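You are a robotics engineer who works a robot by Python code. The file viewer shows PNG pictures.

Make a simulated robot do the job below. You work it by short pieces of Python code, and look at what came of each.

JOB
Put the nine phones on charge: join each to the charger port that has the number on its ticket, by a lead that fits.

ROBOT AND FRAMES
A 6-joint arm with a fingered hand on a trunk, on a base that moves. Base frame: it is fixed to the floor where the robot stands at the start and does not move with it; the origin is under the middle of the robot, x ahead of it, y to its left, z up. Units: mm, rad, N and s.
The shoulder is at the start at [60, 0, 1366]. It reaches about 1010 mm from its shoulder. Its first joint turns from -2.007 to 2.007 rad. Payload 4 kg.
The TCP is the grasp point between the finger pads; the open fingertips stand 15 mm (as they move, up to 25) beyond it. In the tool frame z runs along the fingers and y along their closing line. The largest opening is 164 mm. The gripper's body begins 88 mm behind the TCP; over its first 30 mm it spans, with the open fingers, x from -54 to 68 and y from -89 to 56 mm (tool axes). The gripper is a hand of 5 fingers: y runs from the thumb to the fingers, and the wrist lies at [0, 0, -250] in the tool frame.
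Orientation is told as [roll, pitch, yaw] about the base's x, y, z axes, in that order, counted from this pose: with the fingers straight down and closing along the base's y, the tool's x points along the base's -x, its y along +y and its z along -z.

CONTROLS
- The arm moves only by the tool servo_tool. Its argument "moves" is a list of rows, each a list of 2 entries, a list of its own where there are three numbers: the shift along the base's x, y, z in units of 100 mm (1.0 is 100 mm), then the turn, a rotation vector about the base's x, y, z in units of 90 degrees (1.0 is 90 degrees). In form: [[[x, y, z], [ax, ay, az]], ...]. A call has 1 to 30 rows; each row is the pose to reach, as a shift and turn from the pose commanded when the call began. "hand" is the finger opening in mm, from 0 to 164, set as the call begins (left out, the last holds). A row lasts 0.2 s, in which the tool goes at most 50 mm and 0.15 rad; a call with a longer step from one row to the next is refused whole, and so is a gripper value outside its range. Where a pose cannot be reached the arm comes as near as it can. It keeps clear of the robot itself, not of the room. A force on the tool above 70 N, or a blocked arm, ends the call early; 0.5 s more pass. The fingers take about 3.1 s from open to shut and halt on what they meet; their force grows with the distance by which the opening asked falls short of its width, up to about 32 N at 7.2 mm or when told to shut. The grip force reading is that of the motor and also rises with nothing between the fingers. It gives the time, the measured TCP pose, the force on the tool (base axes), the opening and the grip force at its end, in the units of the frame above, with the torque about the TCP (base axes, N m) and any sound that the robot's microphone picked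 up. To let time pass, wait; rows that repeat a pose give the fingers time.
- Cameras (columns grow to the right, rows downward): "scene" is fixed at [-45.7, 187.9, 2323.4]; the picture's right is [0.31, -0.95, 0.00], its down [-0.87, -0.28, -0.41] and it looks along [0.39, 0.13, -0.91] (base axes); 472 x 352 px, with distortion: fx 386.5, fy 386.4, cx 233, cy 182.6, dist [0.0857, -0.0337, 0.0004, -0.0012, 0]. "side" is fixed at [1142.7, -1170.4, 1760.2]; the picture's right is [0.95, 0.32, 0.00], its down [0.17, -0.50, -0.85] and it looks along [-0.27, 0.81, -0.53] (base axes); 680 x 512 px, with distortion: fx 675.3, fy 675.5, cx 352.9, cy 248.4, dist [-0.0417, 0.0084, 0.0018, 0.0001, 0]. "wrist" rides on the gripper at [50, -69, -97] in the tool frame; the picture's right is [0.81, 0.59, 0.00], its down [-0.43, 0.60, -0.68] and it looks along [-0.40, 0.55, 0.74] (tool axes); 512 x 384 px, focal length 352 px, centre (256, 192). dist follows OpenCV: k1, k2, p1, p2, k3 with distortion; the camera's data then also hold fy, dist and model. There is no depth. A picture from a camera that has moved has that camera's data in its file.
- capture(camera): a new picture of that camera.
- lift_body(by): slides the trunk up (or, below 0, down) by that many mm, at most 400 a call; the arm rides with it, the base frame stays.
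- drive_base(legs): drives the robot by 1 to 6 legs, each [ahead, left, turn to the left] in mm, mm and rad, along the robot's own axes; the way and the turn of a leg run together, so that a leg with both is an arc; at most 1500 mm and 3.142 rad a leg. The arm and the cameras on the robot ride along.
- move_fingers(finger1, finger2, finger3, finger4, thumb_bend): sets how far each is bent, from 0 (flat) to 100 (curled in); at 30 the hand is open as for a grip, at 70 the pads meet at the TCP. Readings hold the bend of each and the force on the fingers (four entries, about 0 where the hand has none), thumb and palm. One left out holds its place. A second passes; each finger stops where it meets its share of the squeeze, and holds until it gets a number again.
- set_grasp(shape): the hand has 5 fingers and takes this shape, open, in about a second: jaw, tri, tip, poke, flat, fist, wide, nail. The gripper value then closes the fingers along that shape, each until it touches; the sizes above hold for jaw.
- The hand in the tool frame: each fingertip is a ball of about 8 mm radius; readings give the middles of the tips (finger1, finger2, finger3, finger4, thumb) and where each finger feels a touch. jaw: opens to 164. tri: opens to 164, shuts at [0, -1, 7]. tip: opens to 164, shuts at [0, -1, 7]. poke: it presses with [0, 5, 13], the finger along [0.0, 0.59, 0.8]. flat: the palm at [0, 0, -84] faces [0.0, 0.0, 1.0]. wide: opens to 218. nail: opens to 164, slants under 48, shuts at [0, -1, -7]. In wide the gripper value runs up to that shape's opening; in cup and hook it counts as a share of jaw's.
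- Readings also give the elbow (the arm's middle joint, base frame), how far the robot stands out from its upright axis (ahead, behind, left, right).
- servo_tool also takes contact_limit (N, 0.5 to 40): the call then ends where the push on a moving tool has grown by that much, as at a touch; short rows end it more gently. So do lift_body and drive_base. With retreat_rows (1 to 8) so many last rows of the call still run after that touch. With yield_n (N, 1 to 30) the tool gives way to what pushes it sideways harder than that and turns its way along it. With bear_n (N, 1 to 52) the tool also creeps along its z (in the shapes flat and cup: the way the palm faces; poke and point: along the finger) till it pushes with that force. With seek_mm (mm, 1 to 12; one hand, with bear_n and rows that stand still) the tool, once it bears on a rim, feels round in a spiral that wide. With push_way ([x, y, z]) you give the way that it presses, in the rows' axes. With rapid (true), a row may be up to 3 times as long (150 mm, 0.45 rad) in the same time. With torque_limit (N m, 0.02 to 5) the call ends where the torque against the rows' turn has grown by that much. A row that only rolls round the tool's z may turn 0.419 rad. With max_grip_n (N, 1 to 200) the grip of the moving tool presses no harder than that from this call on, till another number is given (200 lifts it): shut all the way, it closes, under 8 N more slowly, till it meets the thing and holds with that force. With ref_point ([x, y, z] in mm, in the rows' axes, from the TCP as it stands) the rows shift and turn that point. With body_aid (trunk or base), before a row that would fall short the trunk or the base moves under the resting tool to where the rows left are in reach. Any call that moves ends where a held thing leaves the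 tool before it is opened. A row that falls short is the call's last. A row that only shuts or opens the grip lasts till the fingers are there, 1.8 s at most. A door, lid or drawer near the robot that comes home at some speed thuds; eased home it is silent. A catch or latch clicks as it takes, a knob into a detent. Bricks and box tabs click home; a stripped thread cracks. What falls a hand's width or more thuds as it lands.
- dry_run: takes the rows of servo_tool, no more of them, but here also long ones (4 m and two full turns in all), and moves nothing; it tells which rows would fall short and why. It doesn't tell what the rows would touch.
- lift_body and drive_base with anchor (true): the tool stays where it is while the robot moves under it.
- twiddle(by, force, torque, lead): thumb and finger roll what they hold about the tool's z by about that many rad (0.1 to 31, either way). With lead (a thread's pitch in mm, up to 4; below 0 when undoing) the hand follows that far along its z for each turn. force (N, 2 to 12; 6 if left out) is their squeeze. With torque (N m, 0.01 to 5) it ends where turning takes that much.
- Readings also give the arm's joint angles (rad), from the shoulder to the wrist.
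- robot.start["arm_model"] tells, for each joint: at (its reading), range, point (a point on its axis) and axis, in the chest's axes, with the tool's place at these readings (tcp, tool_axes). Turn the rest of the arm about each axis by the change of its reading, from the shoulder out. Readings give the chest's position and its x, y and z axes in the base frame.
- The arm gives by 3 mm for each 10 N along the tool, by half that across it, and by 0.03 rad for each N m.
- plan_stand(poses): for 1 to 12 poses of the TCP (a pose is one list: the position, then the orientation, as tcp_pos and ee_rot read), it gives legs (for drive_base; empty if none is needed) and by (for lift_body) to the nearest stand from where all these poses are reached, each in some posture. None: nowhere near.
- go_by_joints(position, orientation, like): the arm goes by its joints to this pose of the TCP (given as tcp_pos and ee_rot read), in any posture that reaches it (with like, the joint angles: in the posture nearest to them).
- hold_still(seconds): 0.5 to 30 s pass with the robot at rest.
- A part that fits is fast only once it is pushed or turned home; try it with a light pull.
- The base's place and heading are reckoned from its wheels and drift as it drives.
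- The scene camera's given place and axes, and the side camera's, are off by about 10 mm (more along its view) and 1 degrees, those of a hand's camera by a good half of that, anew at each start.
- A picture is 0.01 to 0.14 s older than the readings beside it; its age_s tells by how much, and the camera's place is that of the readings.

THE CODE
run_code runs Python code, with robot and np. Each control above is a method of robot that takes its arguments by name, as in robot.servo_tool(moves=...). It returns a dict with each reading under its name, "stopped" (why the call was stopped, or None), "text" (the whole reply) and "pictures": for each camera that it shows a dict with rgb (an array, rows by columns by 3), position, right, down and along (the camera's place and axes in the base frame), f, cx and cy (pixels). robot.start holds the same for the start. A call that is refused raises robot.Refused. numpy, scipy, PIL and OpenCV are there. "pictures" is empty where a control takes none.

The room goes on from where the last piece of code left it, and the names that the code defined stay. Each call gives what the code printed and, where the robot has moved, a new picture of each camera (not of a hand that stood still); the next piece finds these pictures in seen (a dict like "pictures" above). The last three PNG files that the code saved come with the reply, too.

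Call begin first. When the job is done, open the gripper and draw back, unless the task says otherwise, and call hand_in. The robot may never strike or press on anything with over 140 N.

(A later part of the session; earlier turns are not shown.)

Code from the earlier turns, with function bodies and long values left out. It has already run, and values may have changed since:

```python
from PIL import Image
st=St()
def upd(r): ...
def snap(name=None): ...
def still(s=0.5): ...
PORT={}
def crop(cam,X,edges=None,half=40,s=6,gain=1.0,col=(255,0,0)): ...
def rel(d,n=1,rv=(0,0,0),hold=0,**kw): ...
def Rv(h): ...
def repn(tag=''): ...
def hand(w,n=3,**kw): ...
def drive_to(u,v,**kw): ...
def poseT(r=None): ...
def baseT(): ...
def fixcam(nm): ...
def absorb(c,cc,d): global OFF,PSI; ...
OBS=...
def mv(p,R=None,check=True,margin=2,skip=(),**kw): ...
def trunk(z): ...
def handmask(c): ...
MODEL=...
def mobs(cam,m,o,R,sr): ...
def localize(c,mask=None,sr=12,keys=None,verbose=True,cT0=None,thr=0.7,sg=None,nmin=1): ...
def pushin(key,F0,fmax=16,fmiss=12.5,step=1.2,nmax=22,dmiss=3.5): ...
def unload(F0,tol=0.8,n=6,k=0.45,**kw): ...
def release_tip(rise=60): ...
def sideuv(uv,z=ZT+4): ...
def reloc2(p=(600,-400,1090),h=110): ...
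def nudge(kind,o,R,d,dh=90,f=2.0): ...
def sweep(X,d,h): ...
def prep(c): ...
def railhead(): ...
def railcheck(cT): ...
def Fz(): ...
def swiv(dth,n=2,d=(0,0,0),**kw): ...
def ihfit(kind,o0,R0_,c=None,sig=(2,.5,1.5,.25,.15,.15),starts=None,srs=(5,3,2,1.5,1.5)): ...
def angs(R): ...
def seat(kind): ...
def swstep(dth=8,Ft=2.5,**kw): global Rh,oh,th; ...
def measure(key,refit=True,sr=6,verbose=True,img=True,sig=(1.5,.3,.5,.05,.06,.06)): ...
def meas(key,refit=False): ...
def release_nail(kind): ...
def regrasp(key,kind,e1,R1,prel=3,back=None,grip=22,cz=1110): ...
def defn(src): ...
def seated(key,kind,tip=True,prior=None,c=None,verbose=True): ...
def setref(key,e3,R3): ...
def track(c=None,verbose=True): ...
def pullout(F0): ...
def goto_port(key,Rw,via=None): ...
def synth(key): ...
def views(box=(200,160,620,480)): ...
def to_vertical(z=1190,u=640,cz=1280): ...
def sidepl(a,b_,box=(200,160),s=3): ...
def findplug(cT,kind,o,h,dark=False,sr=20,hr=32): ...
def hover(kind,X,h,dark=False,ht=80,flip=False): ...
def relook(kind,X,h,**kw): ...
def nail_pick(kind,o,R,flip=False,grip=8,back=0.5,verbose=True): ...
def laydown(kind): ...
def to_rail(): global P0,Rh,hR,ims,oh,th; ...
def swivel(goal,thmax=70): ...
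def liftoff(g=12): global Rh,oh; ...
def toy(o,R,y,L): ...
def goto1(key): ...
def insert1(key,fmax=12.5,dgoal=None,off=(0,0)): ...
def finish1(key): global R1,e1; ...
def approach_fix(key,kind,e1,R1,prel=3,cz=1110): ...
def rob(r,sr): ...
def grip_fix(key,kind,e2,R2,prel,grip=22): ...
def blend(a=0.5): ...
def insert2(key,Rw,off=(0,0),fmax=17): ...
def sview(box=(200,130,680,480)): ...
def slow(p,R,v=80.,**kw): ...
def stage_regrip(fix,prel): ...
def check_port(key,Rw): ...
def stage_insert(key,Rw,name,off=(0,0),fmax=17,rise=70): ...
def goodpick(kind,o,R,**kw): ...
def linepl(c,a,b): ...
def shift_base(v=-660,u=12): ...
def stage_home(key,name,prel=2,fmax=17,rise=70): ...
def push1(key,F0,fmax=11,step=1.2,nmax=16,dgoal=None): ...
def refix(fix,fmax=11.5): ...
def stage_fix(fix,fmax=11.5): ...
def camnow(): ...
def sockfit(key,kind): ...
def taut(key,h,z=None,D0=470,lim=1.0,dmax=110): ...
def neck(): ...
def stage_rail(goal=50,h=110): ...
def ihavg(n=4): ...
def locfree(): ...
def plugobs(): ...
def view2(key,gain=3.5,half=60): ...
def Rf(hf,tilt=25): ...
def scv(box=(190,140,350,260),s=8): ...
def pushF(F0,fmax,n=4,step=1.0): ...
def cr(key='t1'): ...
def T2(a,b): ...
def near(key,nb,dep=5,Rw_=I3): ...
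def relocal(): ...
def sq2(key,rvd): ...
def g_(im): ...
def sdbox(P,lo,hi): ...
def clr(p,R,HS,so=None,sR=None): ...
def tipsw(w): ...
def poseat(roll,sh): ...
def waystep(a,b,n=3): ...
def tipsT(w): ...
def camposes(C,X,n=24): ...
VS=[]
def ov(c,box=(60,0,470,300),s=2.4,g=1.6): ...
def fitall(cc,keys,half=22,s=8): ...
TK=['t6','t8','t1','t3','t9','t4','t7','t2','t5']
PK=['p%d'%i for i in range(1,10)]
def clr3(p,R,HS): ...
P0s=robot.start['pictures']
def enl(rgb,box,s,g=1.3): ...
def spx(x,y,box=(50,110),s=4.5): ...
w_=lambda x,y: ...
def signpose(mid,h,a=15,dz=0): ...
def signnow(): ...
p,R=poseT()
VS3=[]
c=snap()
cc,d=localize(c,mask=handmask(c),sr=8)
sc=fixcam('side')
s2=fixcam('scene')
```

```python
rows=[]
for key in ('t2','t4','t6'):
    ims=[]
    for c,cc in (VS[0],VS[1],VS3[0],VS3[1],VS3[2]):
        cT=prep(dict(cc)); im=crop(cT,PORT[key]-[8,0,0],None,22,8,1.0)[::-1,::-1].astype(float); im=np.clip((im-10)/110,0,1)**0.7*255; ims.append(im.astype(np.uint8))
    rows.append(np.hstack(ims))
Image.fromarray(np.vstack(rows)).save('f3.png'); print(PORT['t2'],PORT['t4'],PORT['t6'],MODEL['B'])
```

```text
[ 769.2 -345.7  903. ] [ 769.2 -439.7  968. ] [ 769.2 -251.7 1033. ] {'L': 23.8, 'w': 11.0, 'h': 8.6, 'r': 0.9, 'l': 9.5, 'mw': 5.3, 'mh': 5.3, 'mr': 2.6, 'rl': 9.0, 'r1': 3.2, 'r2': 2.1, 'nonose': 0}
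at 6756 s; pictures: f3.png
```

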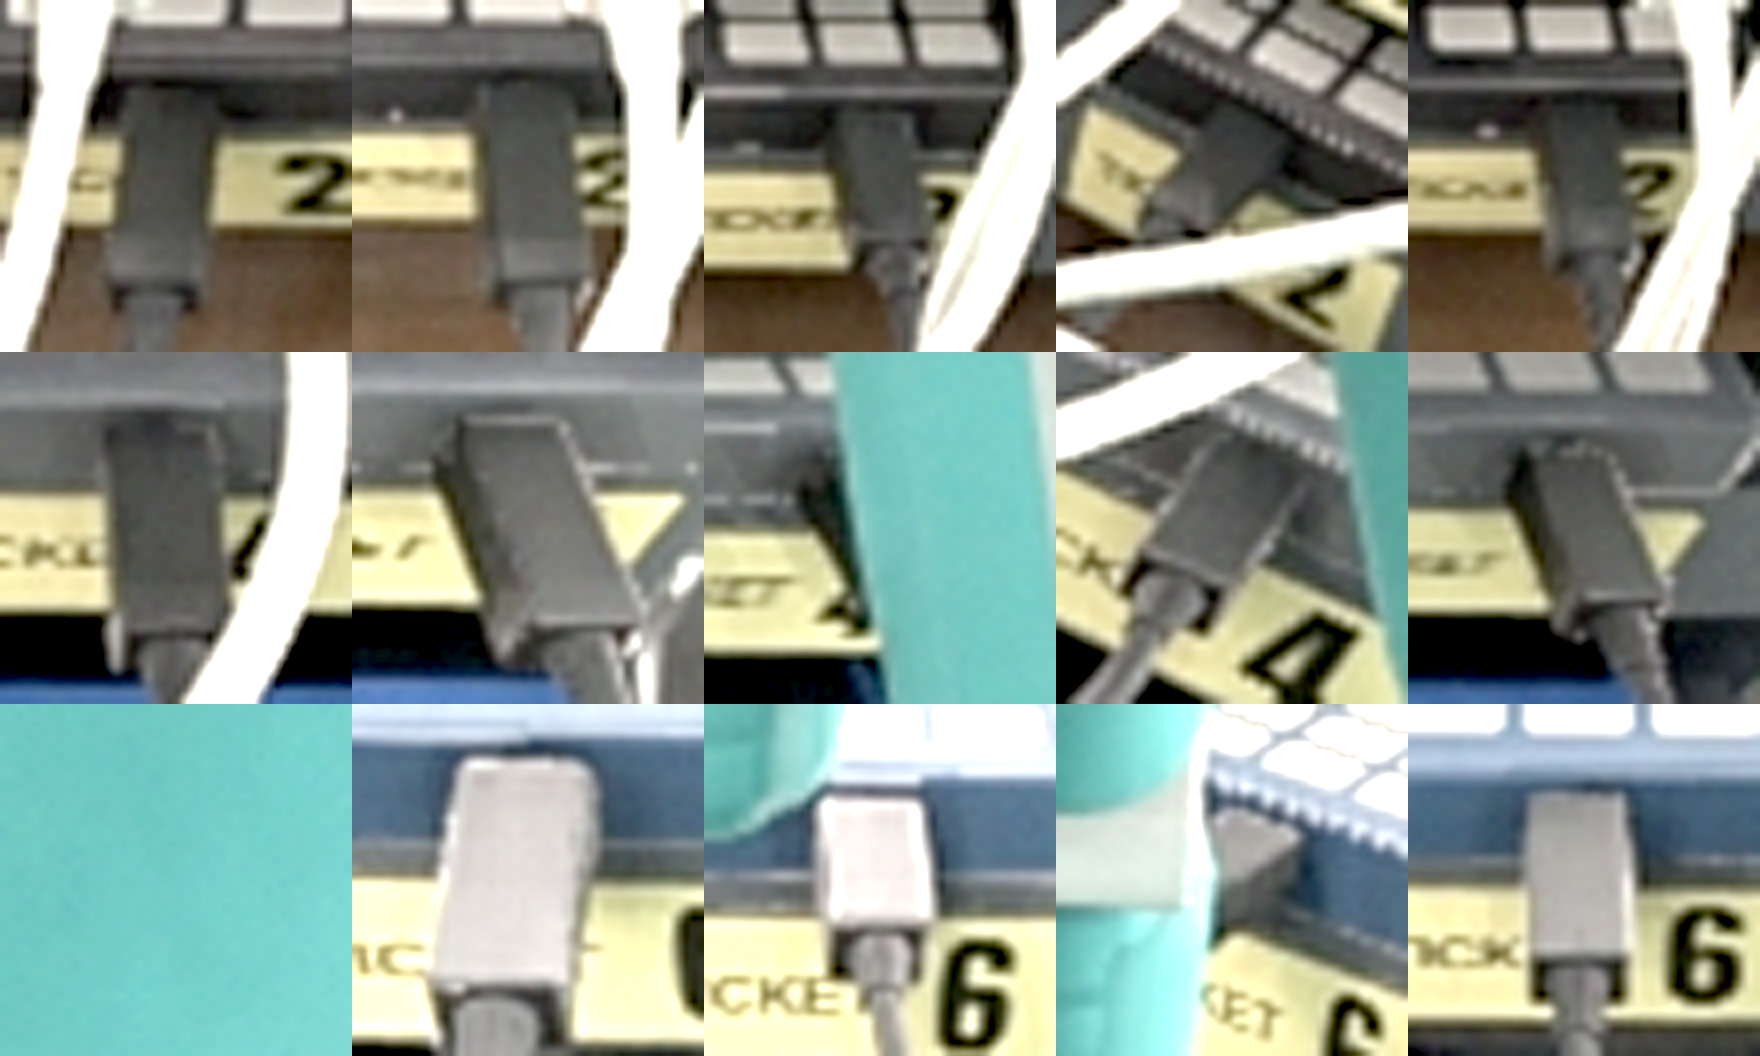

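Request:
hand_in()

```text
Handed in.
```

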